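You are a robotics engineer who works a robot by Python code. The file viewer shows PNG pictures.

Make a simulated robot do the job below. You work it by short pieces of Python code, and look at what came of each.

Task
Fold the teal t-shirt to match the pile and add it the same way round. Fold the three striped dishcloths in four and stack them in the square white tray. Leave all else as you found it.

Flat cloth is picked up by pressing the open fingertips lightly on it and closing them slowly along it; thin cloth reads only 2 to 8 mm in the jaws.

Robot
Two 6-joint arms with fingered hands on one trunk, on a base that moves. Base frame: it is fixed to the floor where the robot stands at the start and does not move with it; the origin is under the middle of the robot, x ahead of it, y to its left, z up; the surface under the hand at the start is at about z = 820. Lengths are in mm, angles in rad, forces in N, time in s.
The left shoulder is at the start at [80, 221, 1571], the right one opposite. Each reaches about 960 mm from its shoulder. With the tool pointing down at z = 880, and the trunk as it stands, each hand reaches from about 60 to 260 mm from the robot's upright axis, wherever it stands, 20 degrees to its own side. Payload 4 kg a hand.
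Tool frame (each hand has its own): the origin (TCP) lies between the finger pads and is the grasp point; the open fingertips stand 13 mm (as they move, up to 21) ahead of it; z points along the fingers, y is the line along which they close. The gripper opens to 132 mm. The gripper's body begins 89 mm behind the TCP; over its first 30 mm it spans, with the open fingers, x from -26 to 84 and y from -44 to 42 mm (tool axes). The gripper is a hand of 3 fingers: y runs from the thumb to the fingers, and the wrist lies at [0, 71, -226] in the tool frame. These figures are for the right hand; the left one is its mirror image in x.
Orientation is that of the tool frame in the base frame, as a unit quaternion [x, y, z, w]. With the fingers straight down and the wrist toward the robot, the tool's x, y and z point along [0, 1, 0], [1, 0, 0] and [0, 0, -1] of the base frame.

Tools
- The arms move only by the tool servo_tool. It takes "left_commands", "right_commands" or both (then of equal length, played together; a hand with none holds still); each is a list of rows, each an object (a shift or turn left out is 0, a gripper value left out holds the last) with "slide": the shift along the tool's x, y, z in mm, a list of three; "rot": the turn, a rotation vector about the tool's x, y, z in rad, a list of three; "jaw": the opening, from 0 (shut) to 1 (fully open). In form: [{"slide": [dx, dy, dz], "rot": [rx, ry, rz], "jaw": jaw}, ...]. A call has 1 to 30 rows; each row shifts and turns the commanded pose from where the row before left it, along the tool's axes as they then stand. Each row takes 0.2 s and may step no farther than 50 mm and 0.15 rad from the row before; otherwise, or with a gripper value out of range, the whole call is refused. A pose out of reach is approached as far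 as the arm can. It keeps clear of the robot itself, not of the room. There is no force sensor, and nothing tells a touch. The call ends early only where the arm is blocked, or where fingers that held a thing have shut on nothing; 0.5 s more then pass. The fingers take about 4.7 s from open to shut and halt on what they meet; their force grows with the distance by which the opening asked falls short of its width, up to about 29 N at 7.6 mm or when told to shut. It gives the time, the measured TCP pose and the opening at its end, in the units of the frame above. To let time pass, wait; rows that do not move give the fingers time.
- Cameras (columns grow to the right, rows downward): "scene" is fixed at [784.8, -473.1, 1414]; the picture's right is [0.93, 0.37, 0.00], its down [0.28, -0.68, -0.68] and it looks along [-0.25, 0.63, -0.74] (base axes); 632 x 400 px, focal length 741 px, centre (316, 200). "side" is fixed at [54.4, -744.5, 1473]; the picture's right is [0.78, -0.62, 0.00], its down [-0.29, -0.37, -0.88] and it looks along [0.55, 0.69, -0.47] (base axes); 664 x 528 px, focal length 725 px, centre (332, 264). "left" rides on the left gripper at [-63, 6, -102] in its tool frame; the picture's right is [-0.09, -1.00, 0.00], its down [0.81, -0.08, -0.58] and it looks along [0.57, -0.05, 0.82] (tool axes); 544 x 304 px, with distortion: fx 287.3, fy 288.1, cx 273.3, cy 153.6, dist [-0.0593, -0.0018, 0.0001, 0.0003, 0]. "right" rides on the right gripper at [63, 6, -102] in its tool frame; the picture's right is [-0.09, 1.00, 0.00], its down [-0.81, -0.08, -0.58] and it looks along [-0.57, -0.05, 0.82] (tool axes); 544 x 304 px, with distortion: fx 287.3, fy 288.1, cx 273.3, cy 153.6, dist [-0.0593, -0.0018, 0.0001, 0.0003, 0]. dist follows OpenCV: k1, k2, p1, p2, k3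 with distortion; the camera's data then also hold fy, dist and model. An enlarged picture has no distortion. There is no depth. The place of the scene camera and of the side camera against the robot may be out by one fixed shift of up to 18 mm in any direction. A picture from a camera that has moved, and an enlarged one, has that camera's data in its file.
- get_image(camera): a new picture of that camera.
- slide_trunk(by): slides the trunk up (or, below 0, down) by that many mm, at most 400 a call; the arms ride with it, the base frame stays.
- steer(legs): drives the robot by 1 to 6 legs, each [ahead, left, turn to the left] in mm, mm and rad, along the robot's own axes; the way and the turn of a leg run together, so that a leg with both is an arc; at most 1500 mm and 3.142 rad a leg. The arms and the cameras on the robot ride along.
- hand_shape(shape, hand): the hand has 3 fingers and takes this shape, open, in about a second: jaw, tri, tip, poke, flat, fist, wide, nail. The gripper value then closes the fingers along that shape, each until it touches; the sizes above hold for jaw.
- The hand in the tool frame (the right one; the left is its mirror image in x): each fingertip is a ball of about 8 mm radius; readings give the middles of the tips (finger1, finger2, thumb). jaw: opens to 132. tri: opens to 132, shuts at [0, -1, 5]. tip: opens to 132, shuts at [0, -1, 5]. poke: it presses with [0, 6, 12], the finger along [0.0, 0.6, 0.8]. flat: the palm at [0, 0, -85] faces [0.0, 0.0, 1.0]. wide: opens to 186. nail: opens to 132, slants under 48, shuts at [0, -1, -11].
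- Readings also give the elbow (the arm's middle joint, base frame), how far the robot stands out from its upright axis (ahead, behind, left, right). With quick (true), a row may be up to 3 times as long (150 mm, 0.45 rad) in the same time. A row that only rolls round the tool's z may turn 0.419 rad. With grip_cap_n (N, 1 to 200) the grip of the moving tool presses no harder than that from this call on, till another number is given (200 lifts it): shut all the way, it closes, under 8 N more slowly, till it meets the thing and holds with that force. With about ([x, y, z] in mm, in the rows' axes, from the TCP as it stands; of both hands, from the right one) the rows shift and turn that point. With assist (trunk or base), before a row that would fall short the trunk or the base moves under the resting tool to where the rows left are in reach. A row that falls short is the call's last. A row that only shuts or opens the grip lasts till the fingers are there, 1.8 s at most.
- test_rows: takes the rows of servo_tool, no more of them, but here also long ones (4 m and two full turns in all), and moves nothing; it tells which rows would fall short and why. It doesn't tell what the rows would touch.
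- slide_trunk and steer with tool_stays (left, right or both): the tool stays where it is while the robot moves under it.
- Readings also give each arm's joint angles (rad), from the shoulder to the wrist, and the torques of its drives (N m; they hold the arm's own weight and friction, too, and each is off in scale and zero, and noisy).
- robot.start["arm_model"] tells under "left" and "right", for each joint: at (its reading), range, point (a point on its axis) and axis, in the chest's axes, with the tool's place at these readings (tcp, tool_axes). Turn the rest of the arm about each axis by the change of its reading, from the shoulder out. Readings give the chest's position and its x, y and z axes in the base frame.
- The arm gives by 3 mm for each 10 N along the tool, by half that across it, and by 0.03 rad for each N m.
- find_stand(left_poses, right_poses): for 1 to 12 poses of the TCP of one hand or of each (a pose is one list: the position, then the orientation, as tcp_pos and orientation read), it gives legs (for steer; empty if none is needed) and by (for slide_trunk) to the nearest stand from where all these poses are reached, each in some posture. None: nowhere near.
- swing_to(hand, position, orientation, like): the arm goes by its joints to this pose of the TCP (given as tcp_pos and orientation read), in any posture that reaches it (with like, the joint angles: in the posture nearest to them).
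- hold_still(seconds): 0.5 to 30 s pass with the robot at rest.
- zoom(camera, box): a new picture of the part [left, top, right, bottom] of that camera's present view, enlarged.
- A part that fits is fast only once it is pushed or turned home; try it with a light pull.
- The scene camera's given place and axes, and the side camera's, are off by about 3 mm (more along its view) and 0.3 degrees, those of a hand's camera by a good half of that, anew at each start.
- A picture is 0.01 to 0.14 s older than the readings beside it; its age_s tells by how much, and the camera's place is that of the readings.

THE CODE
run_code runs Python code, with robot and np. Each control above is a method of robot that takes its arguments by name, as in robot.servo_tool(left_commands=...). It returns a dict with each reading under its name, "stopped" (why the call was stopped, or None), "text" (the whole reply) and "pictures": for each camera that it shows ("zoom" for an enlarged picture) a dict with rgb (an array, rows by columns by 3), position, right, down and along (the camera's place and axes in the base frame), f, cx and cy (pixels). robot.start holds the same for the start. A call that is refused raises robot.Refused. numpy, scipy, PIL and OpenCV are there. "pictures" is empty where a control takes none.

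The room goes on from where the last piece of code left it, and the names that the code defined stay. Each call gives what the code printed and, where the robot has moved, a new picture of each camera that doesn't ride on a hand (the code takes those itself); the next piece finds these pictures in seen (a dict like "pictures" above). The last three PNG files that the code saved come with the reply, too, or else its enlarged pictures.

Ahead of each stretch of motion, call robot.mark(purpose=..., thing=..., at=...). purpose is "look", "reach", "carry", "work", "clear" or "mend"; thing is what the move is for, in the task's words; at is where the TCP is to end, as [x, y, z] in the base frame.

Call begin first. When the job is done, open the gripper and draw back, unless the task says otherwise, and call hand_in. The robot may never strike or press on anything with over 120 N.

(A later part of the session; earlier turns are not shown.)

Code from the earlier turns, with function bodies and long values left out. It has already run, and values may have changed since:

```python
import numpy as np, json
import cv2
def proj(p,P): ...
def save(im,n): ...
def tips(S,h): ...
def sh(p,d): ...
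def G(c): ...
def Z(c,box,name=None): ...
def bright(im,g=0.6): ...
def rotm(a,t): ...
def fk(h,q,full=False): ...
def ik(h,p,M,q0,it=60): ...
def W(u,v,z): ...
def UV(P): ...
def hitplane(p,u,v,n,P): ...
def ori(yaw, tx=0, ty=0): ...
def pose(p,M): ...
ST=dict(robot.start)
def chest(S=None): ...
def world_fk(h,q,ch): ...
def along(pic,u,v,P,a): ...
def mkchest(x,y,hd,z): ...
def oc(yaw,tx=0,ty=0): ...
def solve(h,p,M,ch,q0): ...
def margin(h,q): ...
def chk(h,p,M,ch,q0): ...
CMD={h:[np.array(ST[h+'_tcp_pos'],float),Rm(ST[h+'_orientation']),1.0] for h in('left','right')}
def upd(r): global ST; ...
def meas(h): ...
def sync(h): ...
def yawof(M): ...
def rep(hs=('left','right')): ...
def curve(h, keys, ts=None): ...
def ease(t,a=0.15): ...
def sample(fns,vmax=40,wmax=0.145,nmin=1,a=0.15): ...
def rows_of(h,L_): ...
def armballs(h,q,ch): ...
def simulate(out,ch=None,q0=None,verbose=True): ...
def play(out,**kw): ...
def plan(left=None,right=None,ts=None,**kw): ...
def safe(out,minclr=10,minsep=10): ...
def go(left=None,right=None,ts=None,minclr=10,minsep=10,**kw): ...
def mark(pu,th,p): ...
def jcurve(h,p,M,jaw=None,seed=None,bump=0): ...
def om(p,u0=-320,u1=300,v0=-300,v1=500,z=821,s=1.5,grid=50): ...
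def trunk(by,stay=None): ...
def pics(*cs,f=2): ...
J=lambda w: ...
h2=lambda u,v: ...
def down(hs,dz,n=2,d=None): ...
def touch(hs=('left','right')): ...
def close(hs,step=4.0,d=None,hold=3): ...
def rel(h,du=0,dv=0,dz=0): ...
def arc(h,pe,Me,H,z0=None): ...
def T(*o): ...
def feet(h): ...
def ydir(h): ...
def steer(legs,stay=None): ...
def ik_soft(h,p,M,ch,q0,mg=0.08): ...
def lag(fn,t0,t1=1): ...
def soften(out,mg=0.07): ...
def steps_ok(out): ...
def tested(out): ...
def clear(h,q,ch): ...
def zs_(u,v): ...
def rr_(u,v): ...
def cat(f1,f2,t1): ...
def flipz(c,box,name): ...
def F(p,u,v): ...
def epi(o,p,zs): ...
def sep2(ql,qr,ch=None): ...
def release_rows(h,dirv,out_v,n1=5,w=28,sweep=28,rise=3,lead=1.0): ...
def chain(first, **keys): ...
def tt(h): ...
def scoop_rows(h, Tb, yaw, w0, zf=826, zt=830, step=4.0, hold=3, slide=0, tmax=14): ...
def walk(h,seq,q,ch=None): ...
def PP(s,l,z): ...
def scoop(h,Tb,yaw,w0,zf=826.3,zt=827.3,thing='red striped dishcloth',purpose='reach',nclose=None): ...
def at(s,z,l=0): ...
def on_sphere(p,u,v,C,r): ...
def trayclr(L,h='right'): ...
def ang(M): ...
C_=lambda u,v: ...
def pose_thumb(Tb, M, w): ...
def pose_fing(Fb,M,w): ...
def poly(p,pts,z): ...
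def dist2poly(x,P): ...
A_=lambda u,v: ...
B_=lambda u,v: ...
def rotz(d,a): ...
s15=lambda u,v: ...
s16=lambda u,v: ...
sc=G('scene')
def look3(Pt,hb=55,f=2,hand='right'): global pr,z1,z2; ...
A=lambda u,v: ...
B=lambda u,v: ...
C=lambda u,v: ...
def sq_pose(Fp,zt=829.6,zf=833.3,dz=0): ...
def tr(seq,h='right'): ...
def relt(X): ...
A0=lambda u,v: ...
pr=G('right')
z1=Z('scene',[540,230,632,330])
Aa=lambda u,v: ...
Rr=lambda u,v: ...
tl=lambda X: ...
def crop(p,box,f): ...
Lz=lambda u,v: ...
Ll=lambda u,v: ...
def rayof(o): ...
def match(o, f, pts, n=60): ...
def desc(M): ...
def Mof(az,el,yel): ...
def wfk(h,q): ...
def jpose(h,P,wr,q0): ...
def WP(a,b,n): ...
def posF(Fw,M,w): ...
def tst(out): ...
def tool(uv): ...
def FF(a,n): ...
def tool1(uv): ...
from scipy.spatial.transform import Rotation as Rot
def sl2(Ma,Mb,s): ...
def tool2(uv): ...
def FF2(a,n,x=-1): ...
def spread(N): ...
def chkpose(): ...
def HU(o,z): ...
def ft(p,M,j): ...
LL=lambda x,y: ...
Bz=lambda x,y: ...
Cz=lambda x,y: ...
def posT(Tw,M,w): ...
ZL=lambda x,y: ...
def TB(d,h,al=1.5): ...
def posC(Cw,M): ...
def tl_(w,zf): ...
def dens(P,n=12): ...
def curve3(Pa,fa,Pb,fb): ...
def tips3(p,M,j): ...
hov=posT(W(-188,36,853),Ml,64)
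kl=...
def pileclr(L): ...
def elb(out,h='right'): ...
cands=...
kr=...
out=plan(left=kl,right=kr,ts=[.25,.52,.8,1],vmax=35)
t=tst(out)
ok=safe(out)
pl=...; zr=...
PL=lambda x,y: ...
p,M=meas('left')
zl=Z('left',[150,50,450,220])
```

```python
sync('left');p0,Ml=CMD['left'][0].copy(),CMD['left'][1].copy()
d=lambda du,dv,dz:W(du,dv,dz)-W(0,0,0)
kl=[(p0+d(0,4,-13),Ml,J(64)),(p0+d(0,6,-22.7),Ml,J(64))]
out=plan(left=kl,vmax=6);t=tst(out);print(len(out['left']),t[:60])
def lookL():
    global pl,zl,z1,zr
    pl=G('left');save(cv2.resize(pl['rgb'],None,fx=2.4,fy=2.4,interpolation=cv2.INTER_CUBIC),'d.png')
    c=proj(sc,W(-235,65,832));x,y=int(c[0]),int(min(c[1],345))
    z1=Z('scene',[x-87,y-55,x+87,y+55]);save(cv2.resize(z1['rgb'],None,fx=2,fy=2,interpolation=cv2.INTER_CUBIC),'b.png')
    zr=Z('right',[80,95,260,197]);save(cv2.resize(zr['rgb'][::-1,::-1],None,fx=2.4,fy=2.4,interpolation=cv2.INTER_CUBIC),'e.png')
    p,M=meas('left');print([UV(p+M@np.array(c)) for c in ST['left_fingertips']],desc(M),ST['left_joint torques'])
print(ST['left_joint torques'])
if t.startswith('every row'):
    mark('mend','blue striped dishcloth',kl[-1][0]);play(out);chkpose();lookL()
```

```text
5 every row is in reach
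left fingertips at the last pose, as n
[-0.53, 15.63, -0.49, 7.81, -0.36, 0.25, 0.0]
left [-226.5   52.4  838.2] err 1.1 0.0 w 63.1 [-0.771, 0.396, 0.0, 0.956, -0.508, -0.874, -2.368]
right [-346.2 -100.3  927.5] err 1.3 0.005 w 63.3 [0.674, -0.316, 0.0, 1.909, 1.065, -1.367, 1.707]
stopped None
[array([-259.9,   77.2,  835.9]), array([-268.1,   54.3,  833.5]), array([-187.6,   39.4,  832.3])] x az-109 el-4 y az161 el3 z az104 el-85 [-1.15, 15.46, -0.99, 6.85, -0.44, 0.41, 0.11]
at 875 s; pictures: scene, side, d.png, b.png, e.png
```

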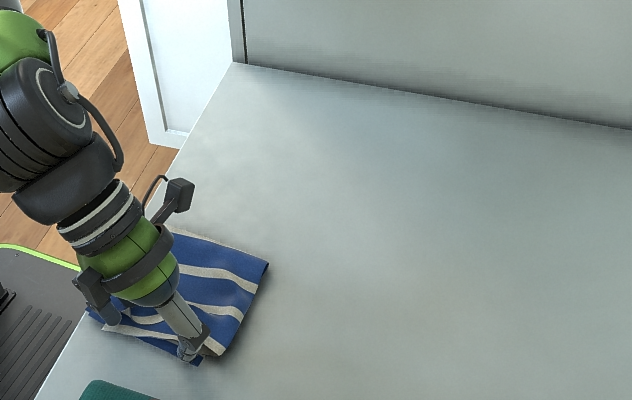

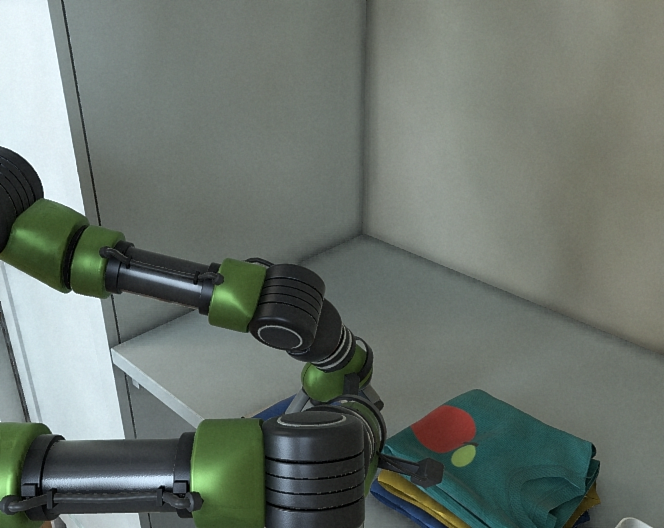

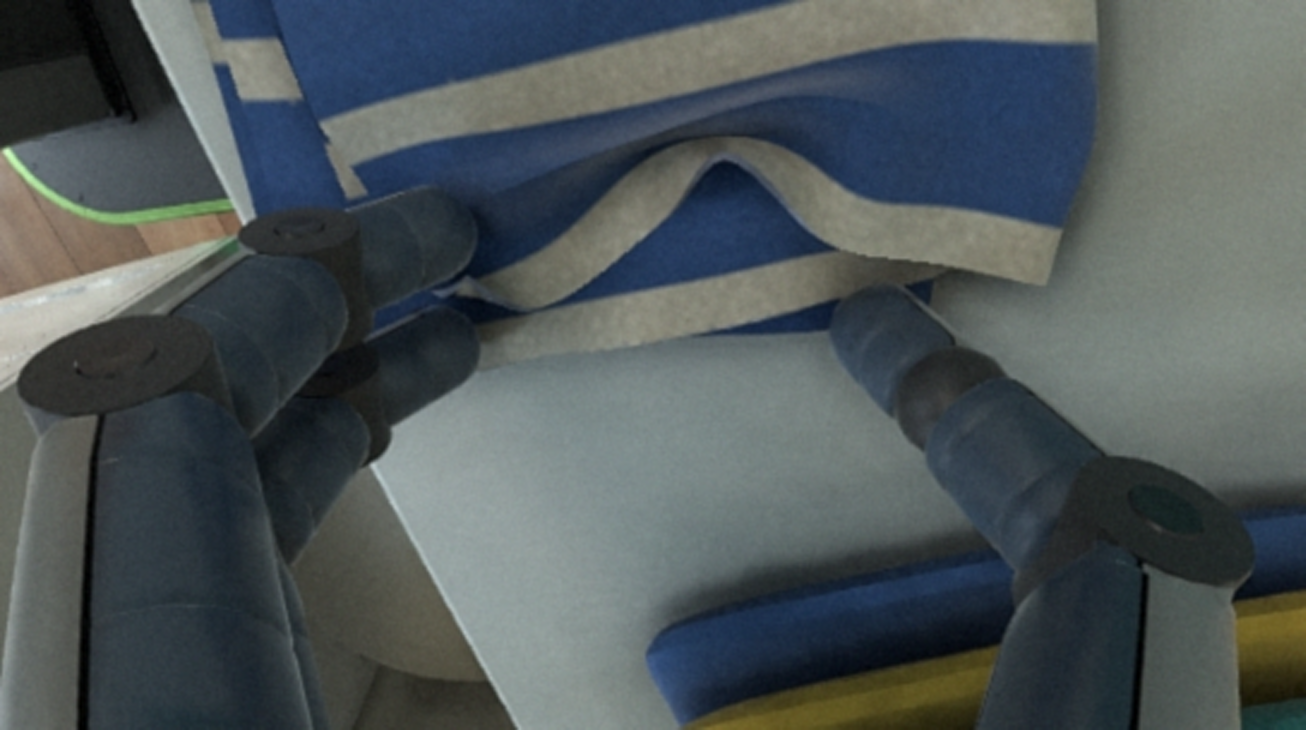

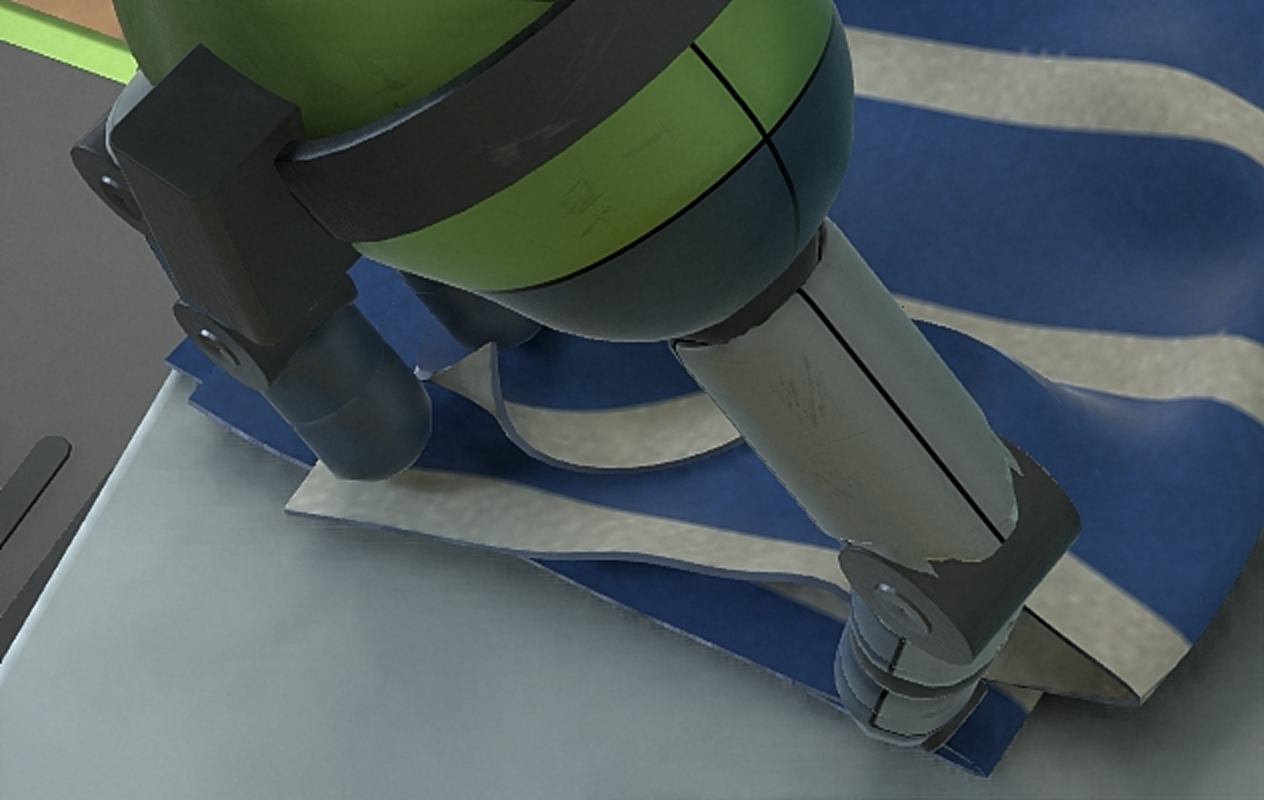

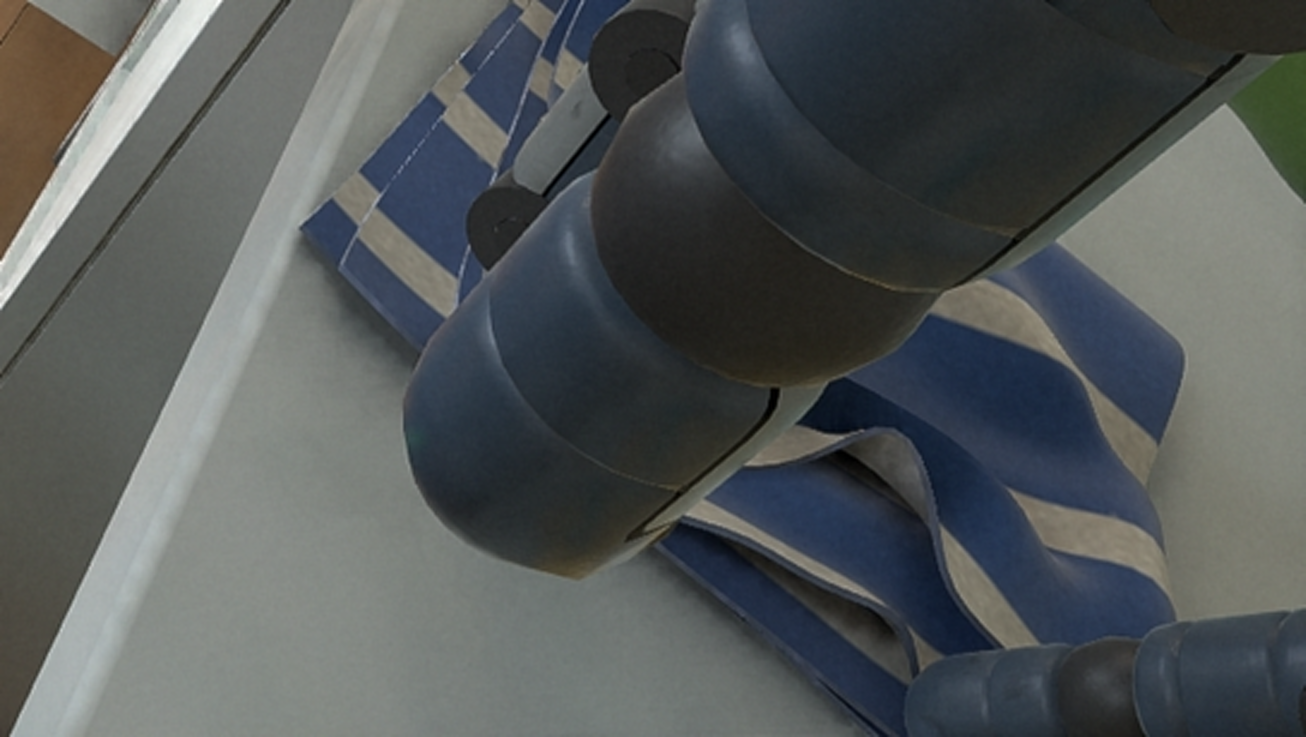

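```python
pP,MP=CMD['left'][0].copy(),CMD['left'][1].copy()
Tfix=pP+MP@np.array([0,-40,4])+d(0,0,-0.4)
def openrow(w):
    a=np.radians(2.9)*(1-80/(w+16))   # keep the fingers level
    M=MP@Rot.from_rotvec([a,0,0]).as_matrix()
    return (posT(Tfix,M,w),M,J(w))
L=[openrow(w) for w in(68,72,76)]
for r_ in L: print(tips3(*r_))
mark('mend','blue striped dishcloth',openrow(88)[0])
play({'left':L});chkpose();lookL()
```

```text
[array([-272.5,   55.7,  832.9]), array([-264.7,   78.4,  834.7]), array([-189.2,   39.9,  830.9])]
[array([-276.3,   57. ,  832.9]), array([-268.5,   79.7,  834.7]), array([-189.2,   39.9,  830.9])]
[array([-280.1,   58.4,  832.9]), array([-272.3,   81. ,  834.7]), array([-189.2,   39.9,  830.9])]
left [-232.5   54.8  837.7] err 1.0 0.006 w 74.8 [-0.784, 0.374, 0.0, 0.988, -0.524, -0.883, -2.356]
right [-346.1 -100.3  927.5] err 1.2 0.005 w 63.3 [0.674, -0.316, 0.0, 1.909, 1.065, -1.365, 1.707]
stopped None
[array([-270.8,   81.3,  835.2]), array([-277.1,   58.7,  833.9]), array([-187.6,   39.7,  831.9])] x az-109 el-5 y az161 el2 z az97 el-85 [-1.51, 14.92, -0.89, 6.63, -0.33, 0.21, 0.06]
at 877 s; pictures: scene, side, d.png, b.png, e.png
```

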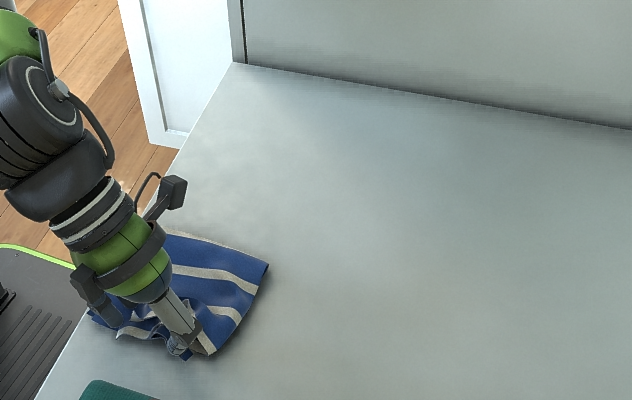

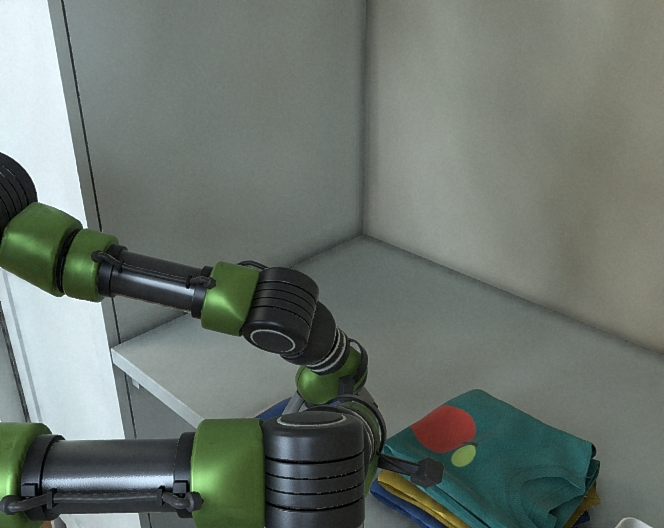

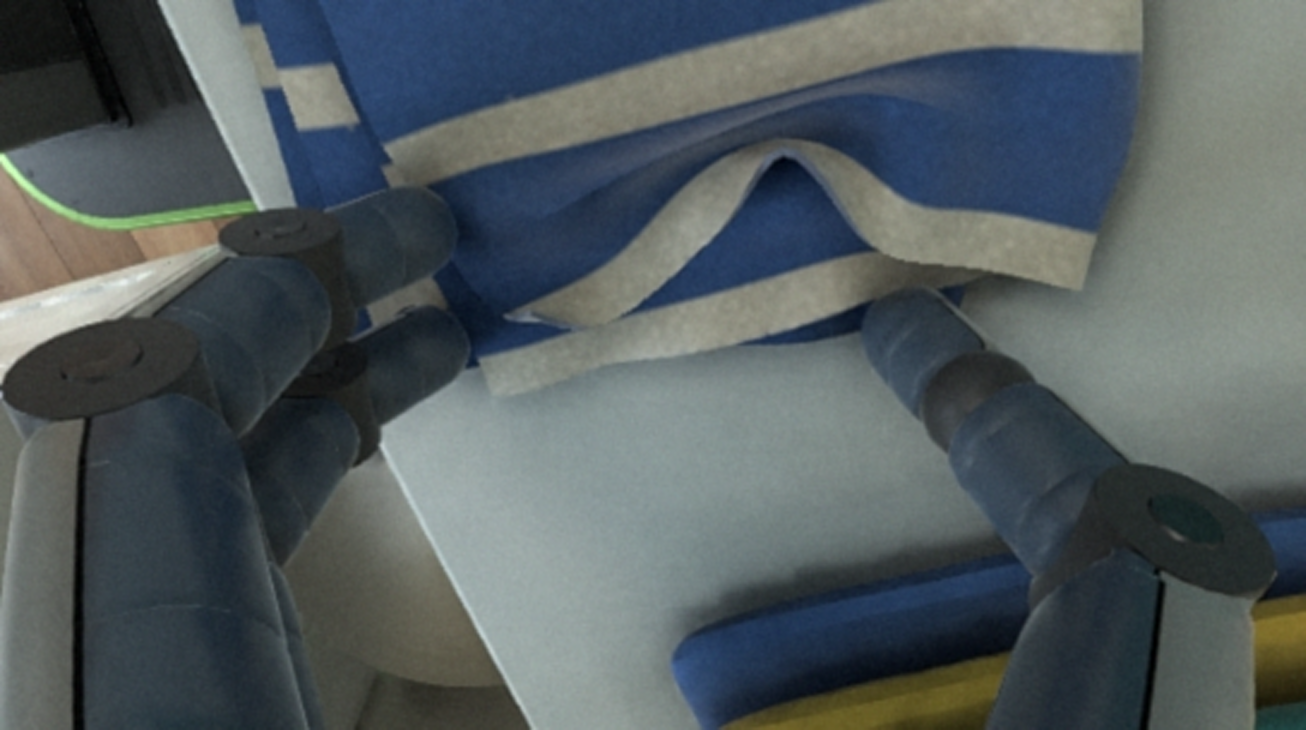

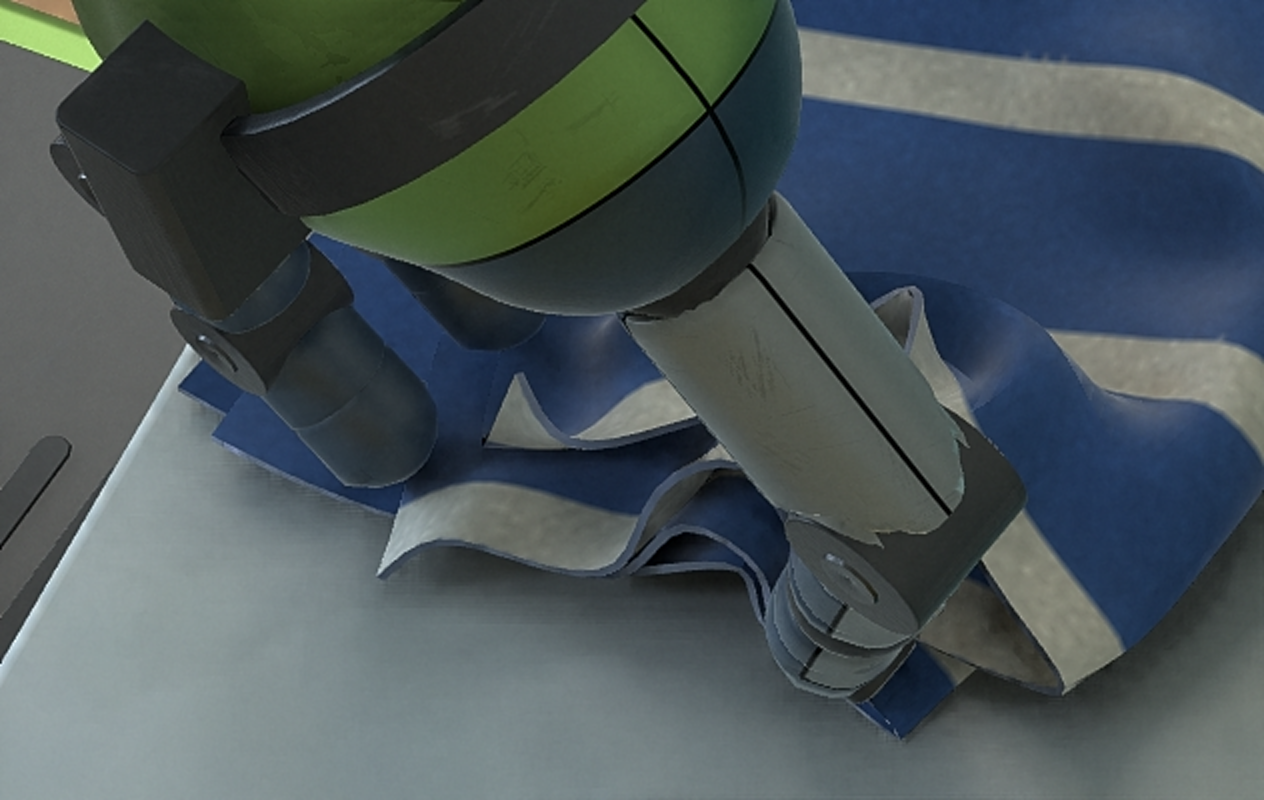

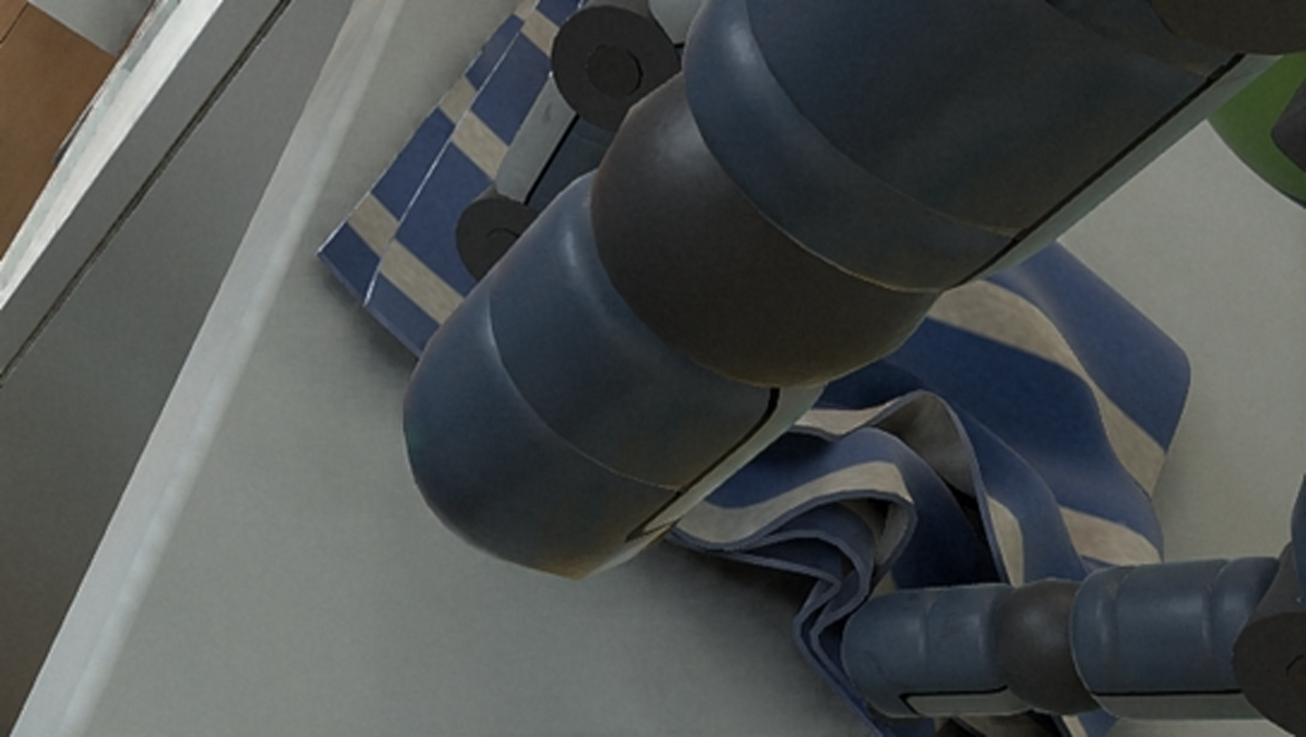

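```python
r=robot.get_image(camera='left');print(r['text'][:1500])
lookL()
```

```text
taken
[array([-270.8,   81.3,  835.2]), array([-277.1,   58.7,  833.9]), array([-187.6,   39.7,  831.9])] x az-109 el-5 y az161 el2 z az97 el-85 [-1.51, 14.92, -0.89, 6.63, -0.33, 0.21, 0.06]
at 877 s; pictures: d.png, b.png, e.png
```

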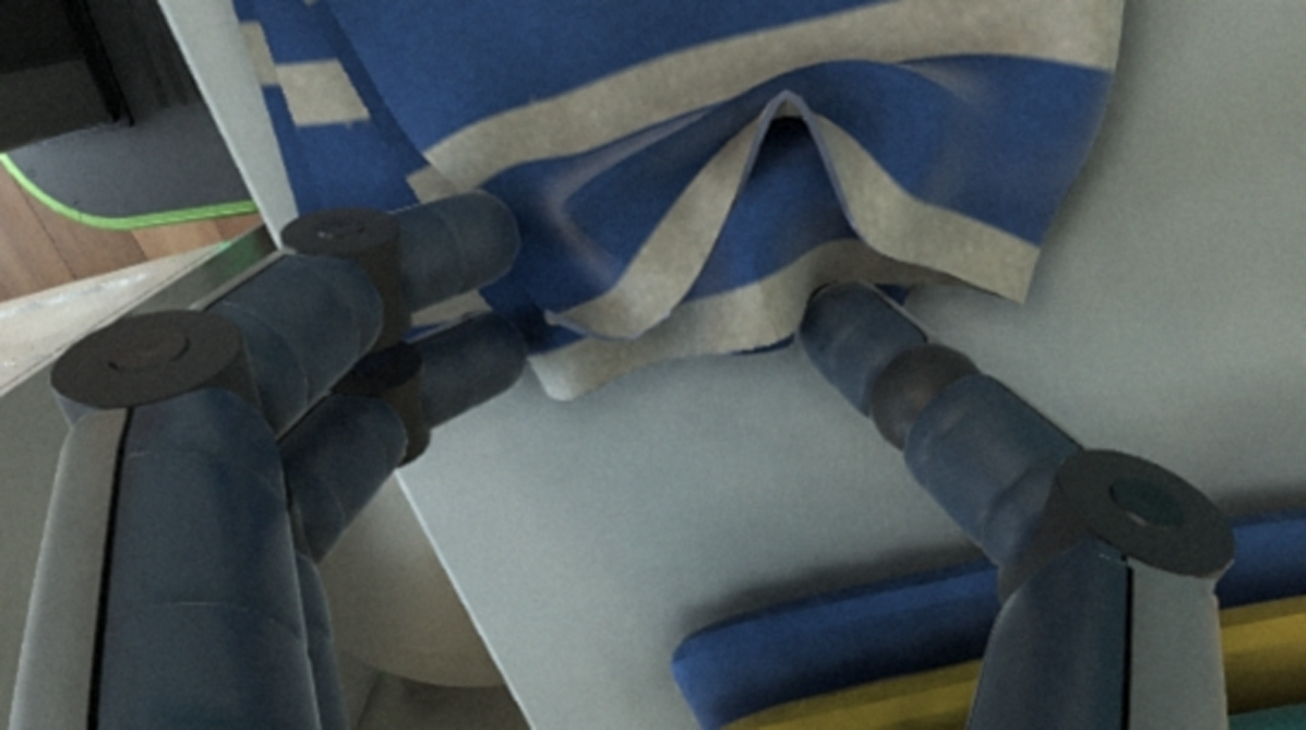

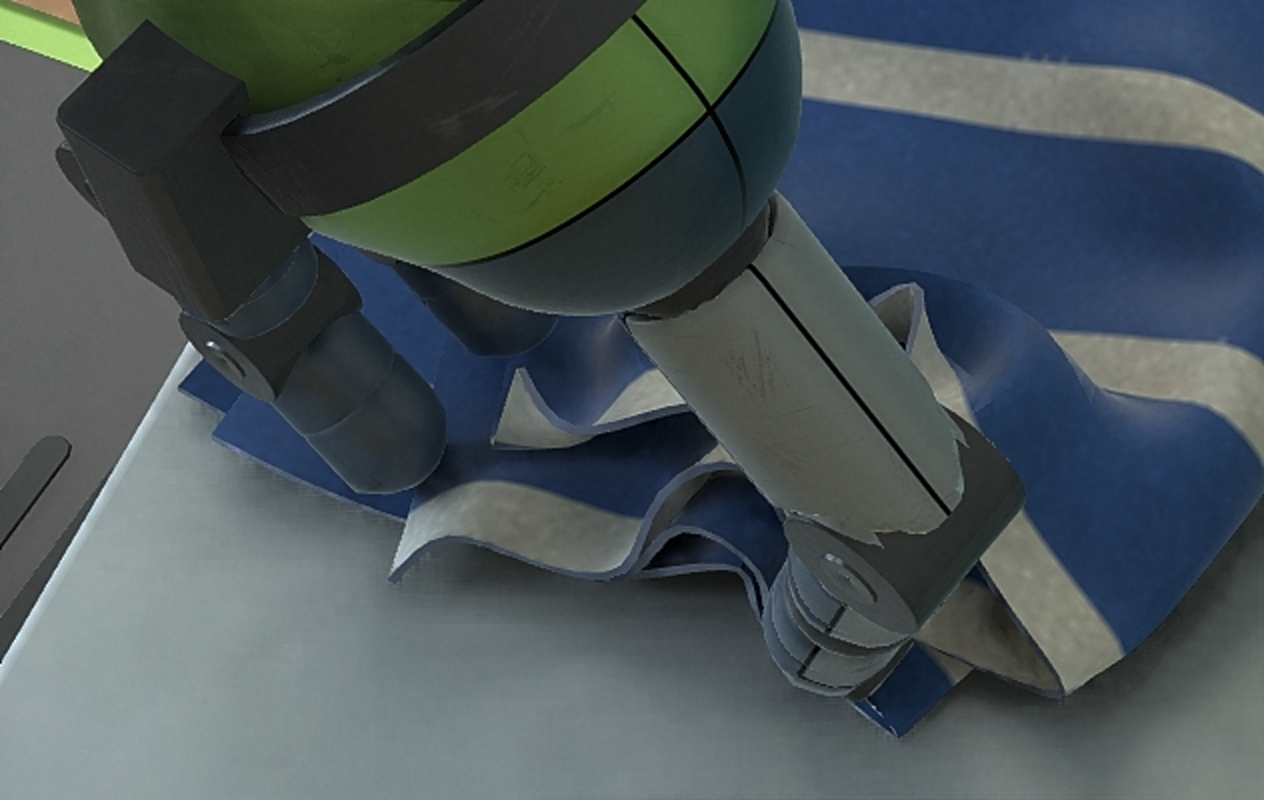

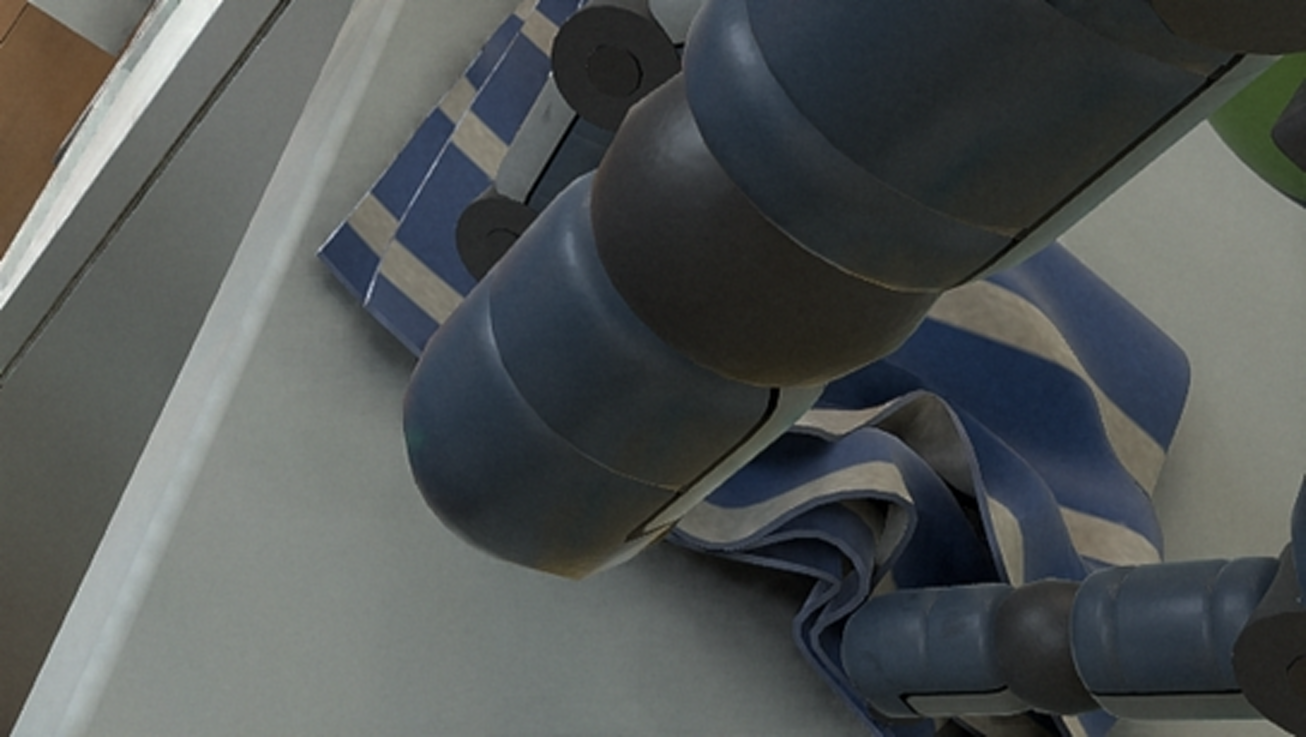

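```python
print(robot.test_rows(left_commands=[{'slide':[0,0,0]}])['text'])
print(ST['text'])
print(CMD['left'][2]*132,[r_[2]*132 for r_ in L])
```

```text
every row is in reach
left fingertips at the last pose, as now bent (base frame): [[453.0, -156.0, 834.0], [449.0, -179.0, 832.0], [516.0, -181.0, 832.0]]
clock: 876.0
left_tcp_pos: [481.5, -174.4, 837.7]
left_orientation: [-0.629, 0.776, 0.04, 0.019]
left_width: 74.8
left_shape: jaw
left_fingertips: [[-12.3, 44.6, 5.2], [11.2, 43.2, 4.6], [0.1, -47.6, 4.0]]
left_joint angles: [-0.784, 0.374, 0.0, 0.988, -0.524, -0.883, -2.356]
left_joint torques: [-1.51, 14.92, -0.89, 6.63, -0.33, 0.21, 0.06]
left_elbow: [184.0, 52.0, 1174.0]
right_tcp_pos: [387.7, -342.2, 927.5]
right_orientation: [0.88, -0.436, 0.084, -0.171]
right_width: 63.3
right_shape: jaw
right_fingertips: [[12.0, 39.9, 5.3], [-11.3, 40.5, 6.1], [0.2, -40.7, 5.3]]
right_joint angles: [0.674, -0.316, 0.0, 1.909, 1.065, -1.365, 1.707]
right_joint torques: [0.68, 3.61, -1.95, 5.29, 1.12, -0.11, -0.09]
right_elbow: [-1.0, -218.0, 1141.0]
left joints allow a turn about the tool's z of: [0.349, -1.047]
trunk travel left (down, up): [-762.0, 78.0]
robot x, y, heading: [-19.4, -46.4, 0.003]
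stands out: [580.0, 290.0, 320.0, 450.0]
chest position: [-15.6, -48.8, 1509.5]
chest axes: [[1.0, -0.0008, -0.0014], [0.0008, 1.0, 0.001], [0.0014, -0.001, 1.0]]
76.0 [68.0, 72.0, 76.0]
at 877 s; pictures: scene, side
```

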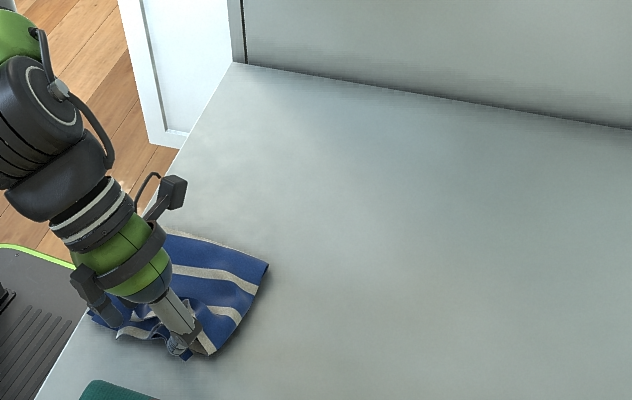

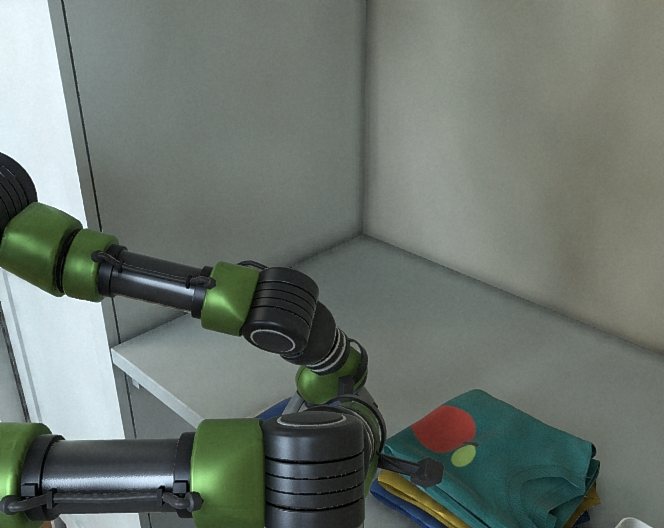

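```python
p0,M0=CMD['left'][0].copy(),CMD['left'][1].copy()
Tw=p0+M0@np.array([0,-48,4])
def tl(a,dz,w=80):
    M=M0@Rot.from_rotvec([-np.radians(a),0,0]).as_matrix();return (posT(Tw+d(0,0,dz),M,w),M,J(w))
L=[tl(0,0),tl(0,0),tl(0.3,0),tl(1,0),tl(2,0),tl(3,0.5),tl(3,6),tl(2,15),tl(1,25),tl(0,30)]
for r_ in L[::3]: print(tips3(*r_))
t=tst({'left':L});print(t[:60])
if t.startswith('every row'):
    mark('mend','blue striped dishcloth',L[-1][0]);play({'left':L});chkpose();lookL()
```

```text
[array([-282. ,   59. ,  832.9]), array([-274.2,   81.6,  834.8]), array([-187.3,   39.2,  830.8])]
[array([-282. ,   58.9,  834.6]), array([-274.2,   81.5,  836.4]), array([-187.3,   39.2,  830.8])]
[array([-281.8,   58.5,  843.9]), array([-274. ,   81.2,  845.8]), array([-187.3,   39.2,  836.8])]
[array([-282. ,   59. ,  862.9]), array([-274.2,   81.6,  864.8]), array([-187.3,   39.2,  860.8])]
every row is in reach
left fingertips at the last pose, as n
left [-232.5   54.5  867.1] err 0.4 0.004 w 79.2 [-0.782, 0.346, 0.0, 1.119, -0.482, -0.974, -2.421]
right [-346.1 -100.2  927.5] err 1.2 0.005 w 63.3 [0.674, -0.316, 0.0, 1.909, 1.065, -1.367, 1.707]
stopped None
[array([-273.9,   81.4,  865. ]), array([-280.7,   58.8,  862.6]), array([-186.5,   38.6,  861. ])] x az-109 el-4 y az161 el2 z az98 el-85 [-1.75, 14.87, -0.67, 7.62, -0.52, 0.25, 0.1]
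at 880 s; pictures: scene, side, d.png, b.png, e.png
```

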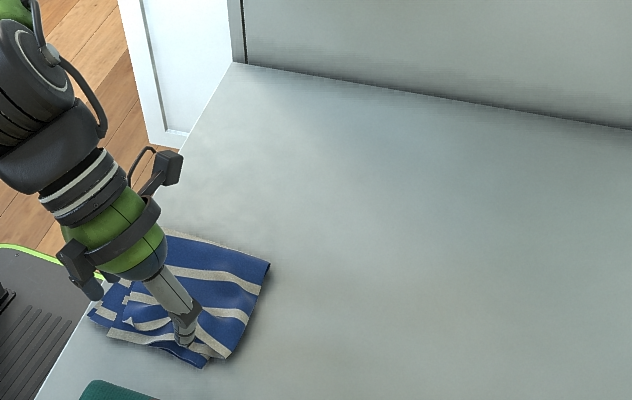

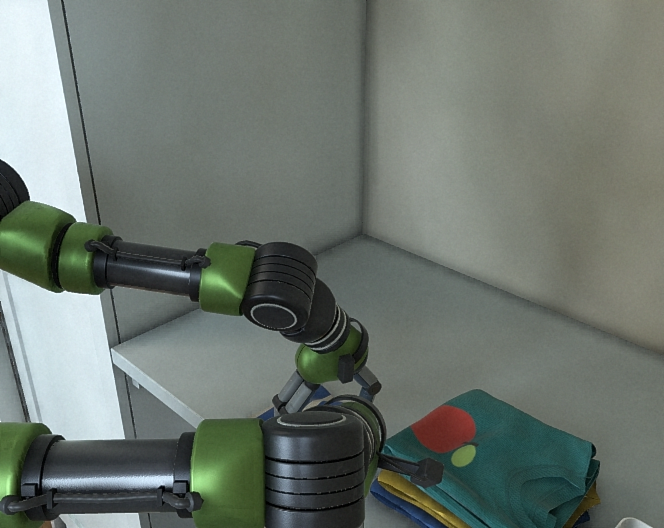

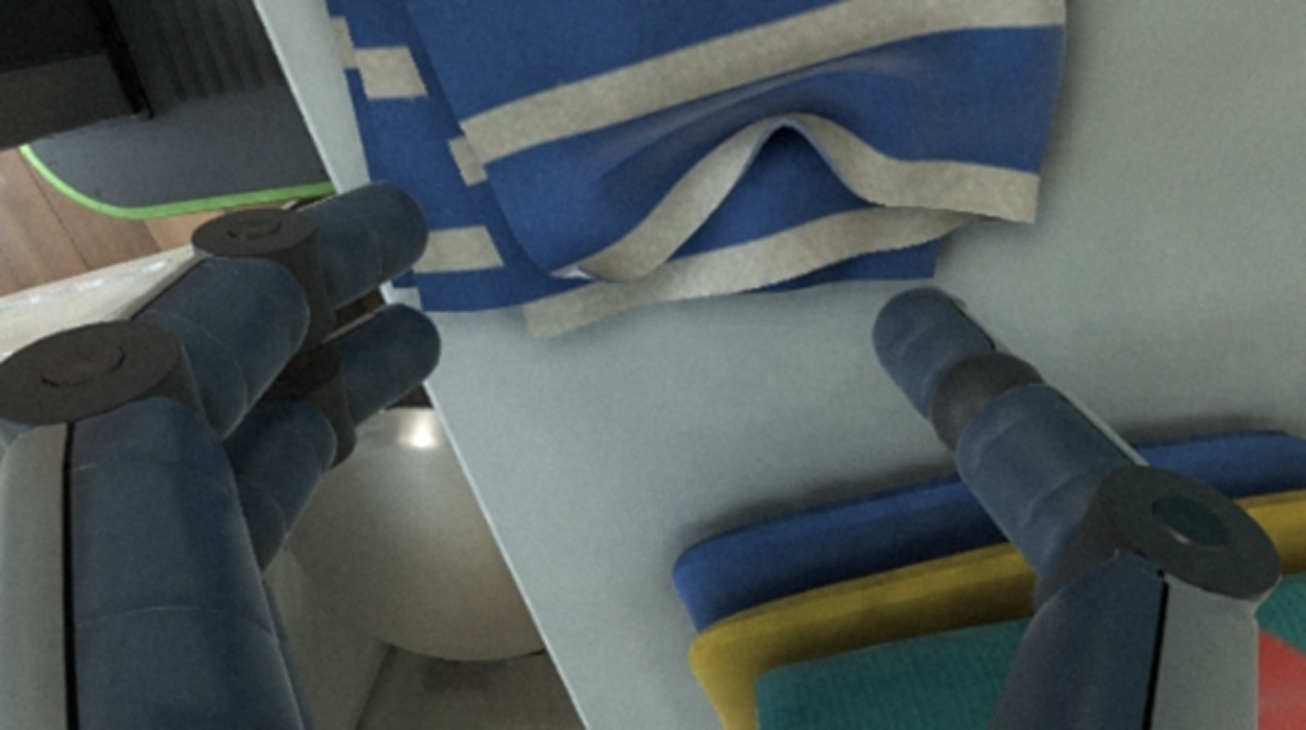

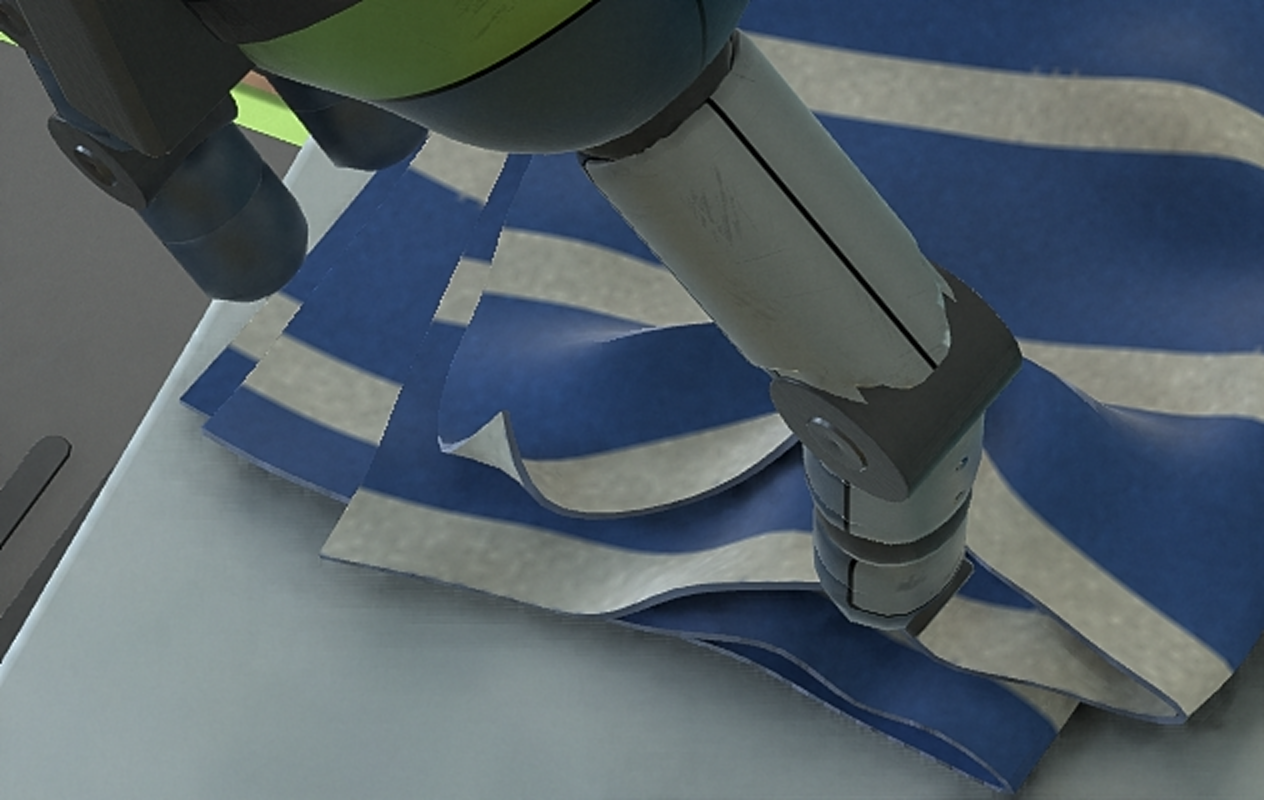

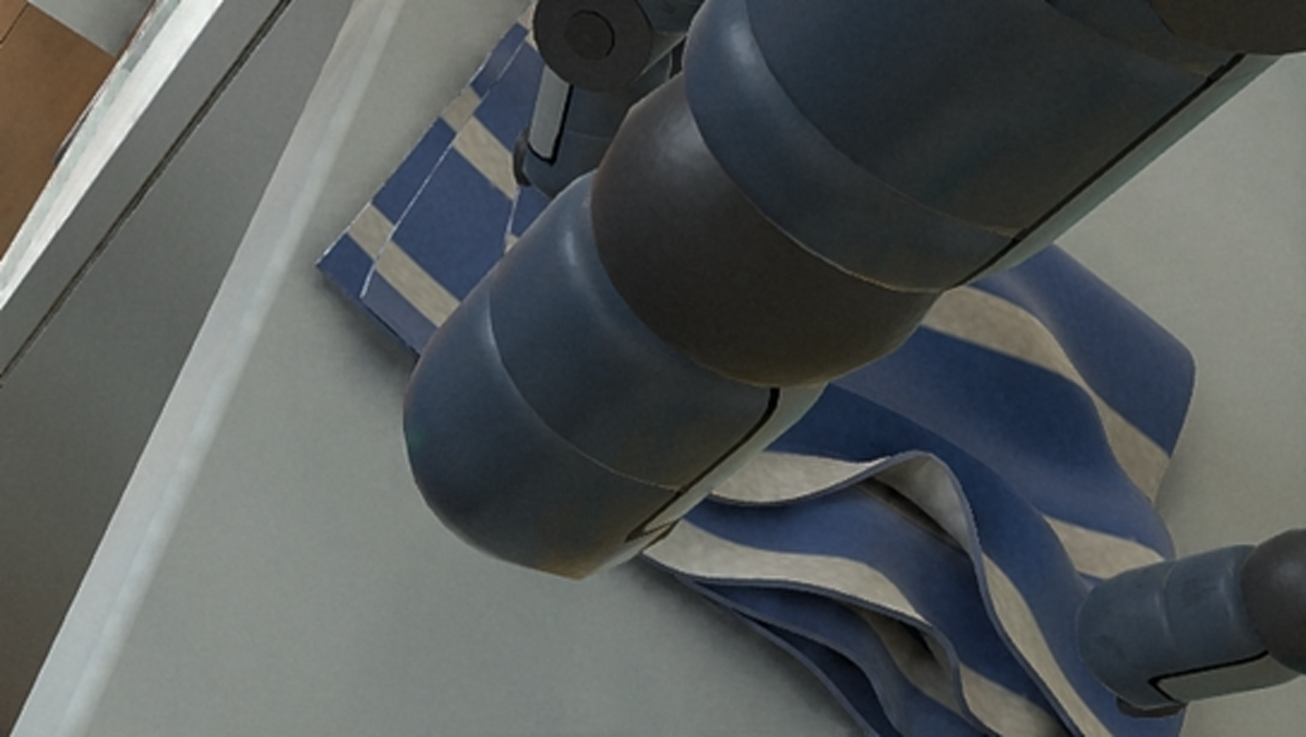

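```python
print('L1',HU(B(180,400),822),'L2',T(B(203,431),PL(422,310)),HU(B(203,431),825))
print('L3',T(B(320,556),PL(530,338)),HU(B(320,556),826))
print('L4 tip',T(B(503,411),PL(580,265)),'base',T(B(441,447),PL(550,272)))
print('top far',T(B(1185,718),PL(1035,220)),'low far',T(B(1015,790),PL(935,277)))
print('peak',HU(PL(787,122),840),HU(PL(787,122),846))
s2=Z('scene',[70,210,290,380]);save(cv2.resize(s2['rgb'],None,fx=2,fy=2,interpolation=cv2.INTER_CUBIC),'t.png');print(s2['rgb'].shape)
```

```text
L1 [-298.    55.4  822. ] L2 (array([-293.3,   51.5,  822.9]), [0.8, 0.8]) [-291.2   50.1  825. ]
L3 (array([-270. ,   38.1,  822.4]), [0.6, 0.6]) [-267.5   36.2  826. ]
L4 tip (array([-250.1,   57.9,  834.3]), [0.2, 0.2]) base (array([-259.2,   55.1,  826.6]), [0.1, 0.1])
top far (array([-151.7,   43.1,  826. ]), [0.8, 0.8]) low far (array([-171.3,   31.1,  819.2]), [0.1, 0.1])
peak [-202.8   78.8  840. ] [-203.4   80.   846. ]
(400, 632, 3)
at 880 s; pictures: t.png
```

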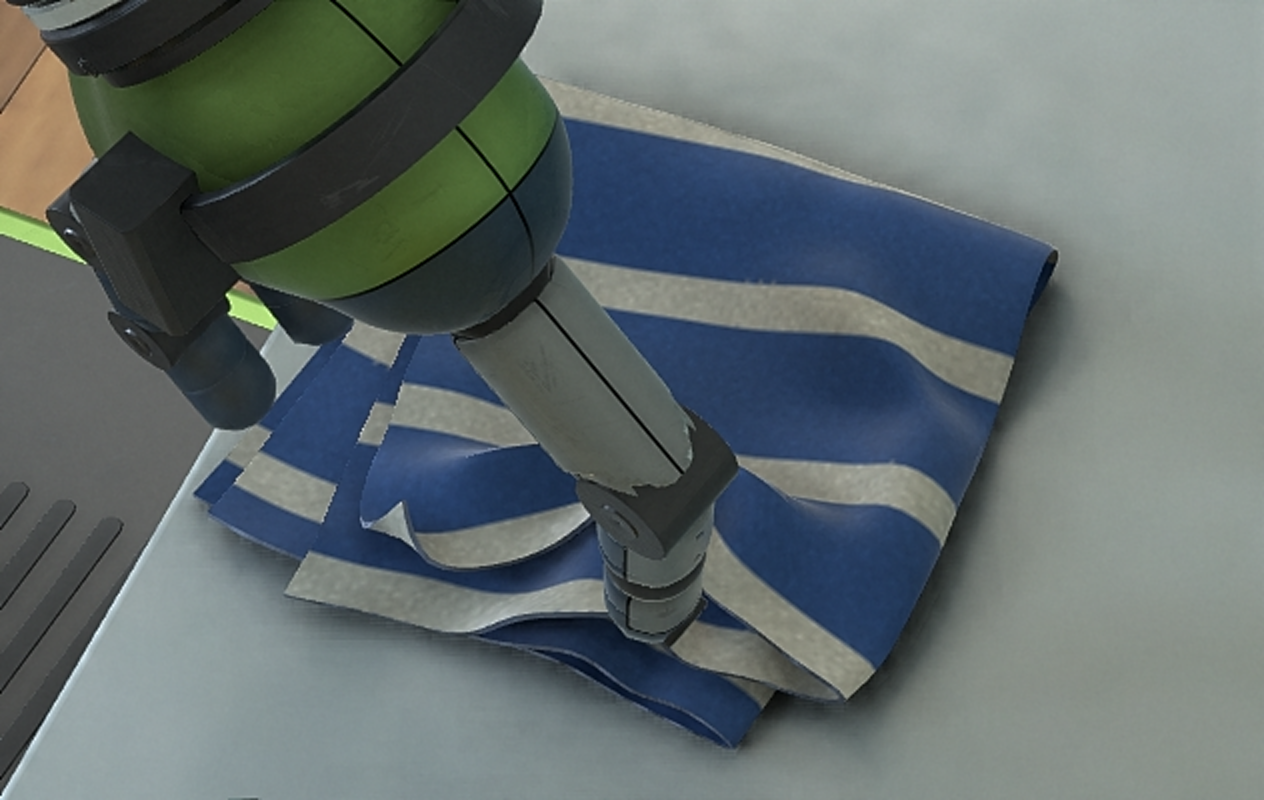

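```python
Hh,Ww=zr['rgb'].shape[:2]
ZR=lambda x,y:(zr,Ww-1-((x+.5)/2.4-.5),Hh-1-((y+.5)/2.4-.5))
print('L3 hem');curve3([(660,565),(700,580),(760,583),(830,590),(880,605),(920,625),(950,665),(965,720)],ZR,[(530,338),(590,318),(640,303),(700,297),(760,285),(840,258),(900,245),(940,237),(1035,220)],PL)
print('L4 hem');curve3([(720,500),(780,505),(830,490),(880,462),(925,452),(960,490),(985,570)],ZR,[(580,268),(630,280),(670,258),(720,205),(760,148),(787,125),(810,145),(850,195),(900,207),(1035,220)],PL)
print('L2 hem');curve3([(700,595),(760,615),(820,650),(860,695),(880,730)],ZR,[(600,300),(700,295),(760,292),(850,282),(935,277)],PL)
for q in[(590,180),(700,115),(780,80),(860,60)]: print('ridge',HU(PL(*q),832),HU(PL(*q),840))
for q in[(490,160),(600,130),(700,95),(800,60),(900,40)]: print('stripe edge',HU(PL(*q),829))
```

```text
L3 hem
(660, 565) (array([-233.9,   40.9,  823.9]), [0.2, 0.2])
(700, 580) (array([-228. ,   41.1,  825.4]), [0.0, 0.0])
(760, 583) (array([-220.9,   42.8,  829.5]), [0.2, 0.2])
(830, 590) (array([-212.9,   44.7,  833.9]), [0.0, 0.0])
(880, 605) (array([-205.6,   46.3,  835.2]), [0.0, 0.0])
(920, 625) (array([-198.5,   47.4,  835.2]), [0.2, 0.2])
(950, 665) (array([-190.9,   46.7,  832.5]), [0.2, 0.2])
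(965, 720) (array([-183.2,   44.6,  827.1]), [0.2, 0.2])
L4 hem
(720, 500) (array([-228.9,   54.7,  828.7]), [0.0, 0.0])
(780, 505) (array([-219. ,   61.7,  828.5]), [0.1, 0.1])
(830, 490) (array([-212.1,   68.9,  830.4]), [0.0, 0.0])
(880, 462) (array([-208.2,   74.1,  835.9]), [0.0, 0.0])
(925, 452) (array([-203.2,   77.7,  839.3]), [0.1, 0.1])
(960, 490) (array([-198.2,   72.1,  841.1]), [0.1, 0.1])
(985, 570) (array([-191.2,   61.5,  839.1]), [0.2, 0.2])
L2 hem
(700, 595) (array([-226.7,   40.4,  823.5]), [0.2, 0.2])
(760, 615) (array([-218.5,   40.5,  826.5]), [0.2, 0.2])
(820, 650) (array([-209.3,   39.7,  827.7]), [0.3, 0.3])
(860, 695) (array([-200.6,   38.1,  826. ]), [0.3, 0.3])
(880, 730) (array([-195.2,   36.6,  823.7]), [0.3, 0.3])
ridge [-243.2   74.6  832. ] [-241.6   76.5  840. ]
ridge [-218.4   82.1  832. ] [-218.3   83.6  840. ]
ridge [-202.2   85.1  832. ] [-203.    86.4  840. ]
ridge [-186.8   85.4  832. ] [-188.5   86.6  840. ]
stripe edge [-263.1   82.8  829. ]
stripe edge [-238.9   83.3  829. ]
stripe edge [-217.7   85.4  829. ]
stripe edge [-197.5   87.4  829. ]
stripe edge [-178.3   86.9  829. ]
at 880 s; pictures: none, as the robot has not moved
```

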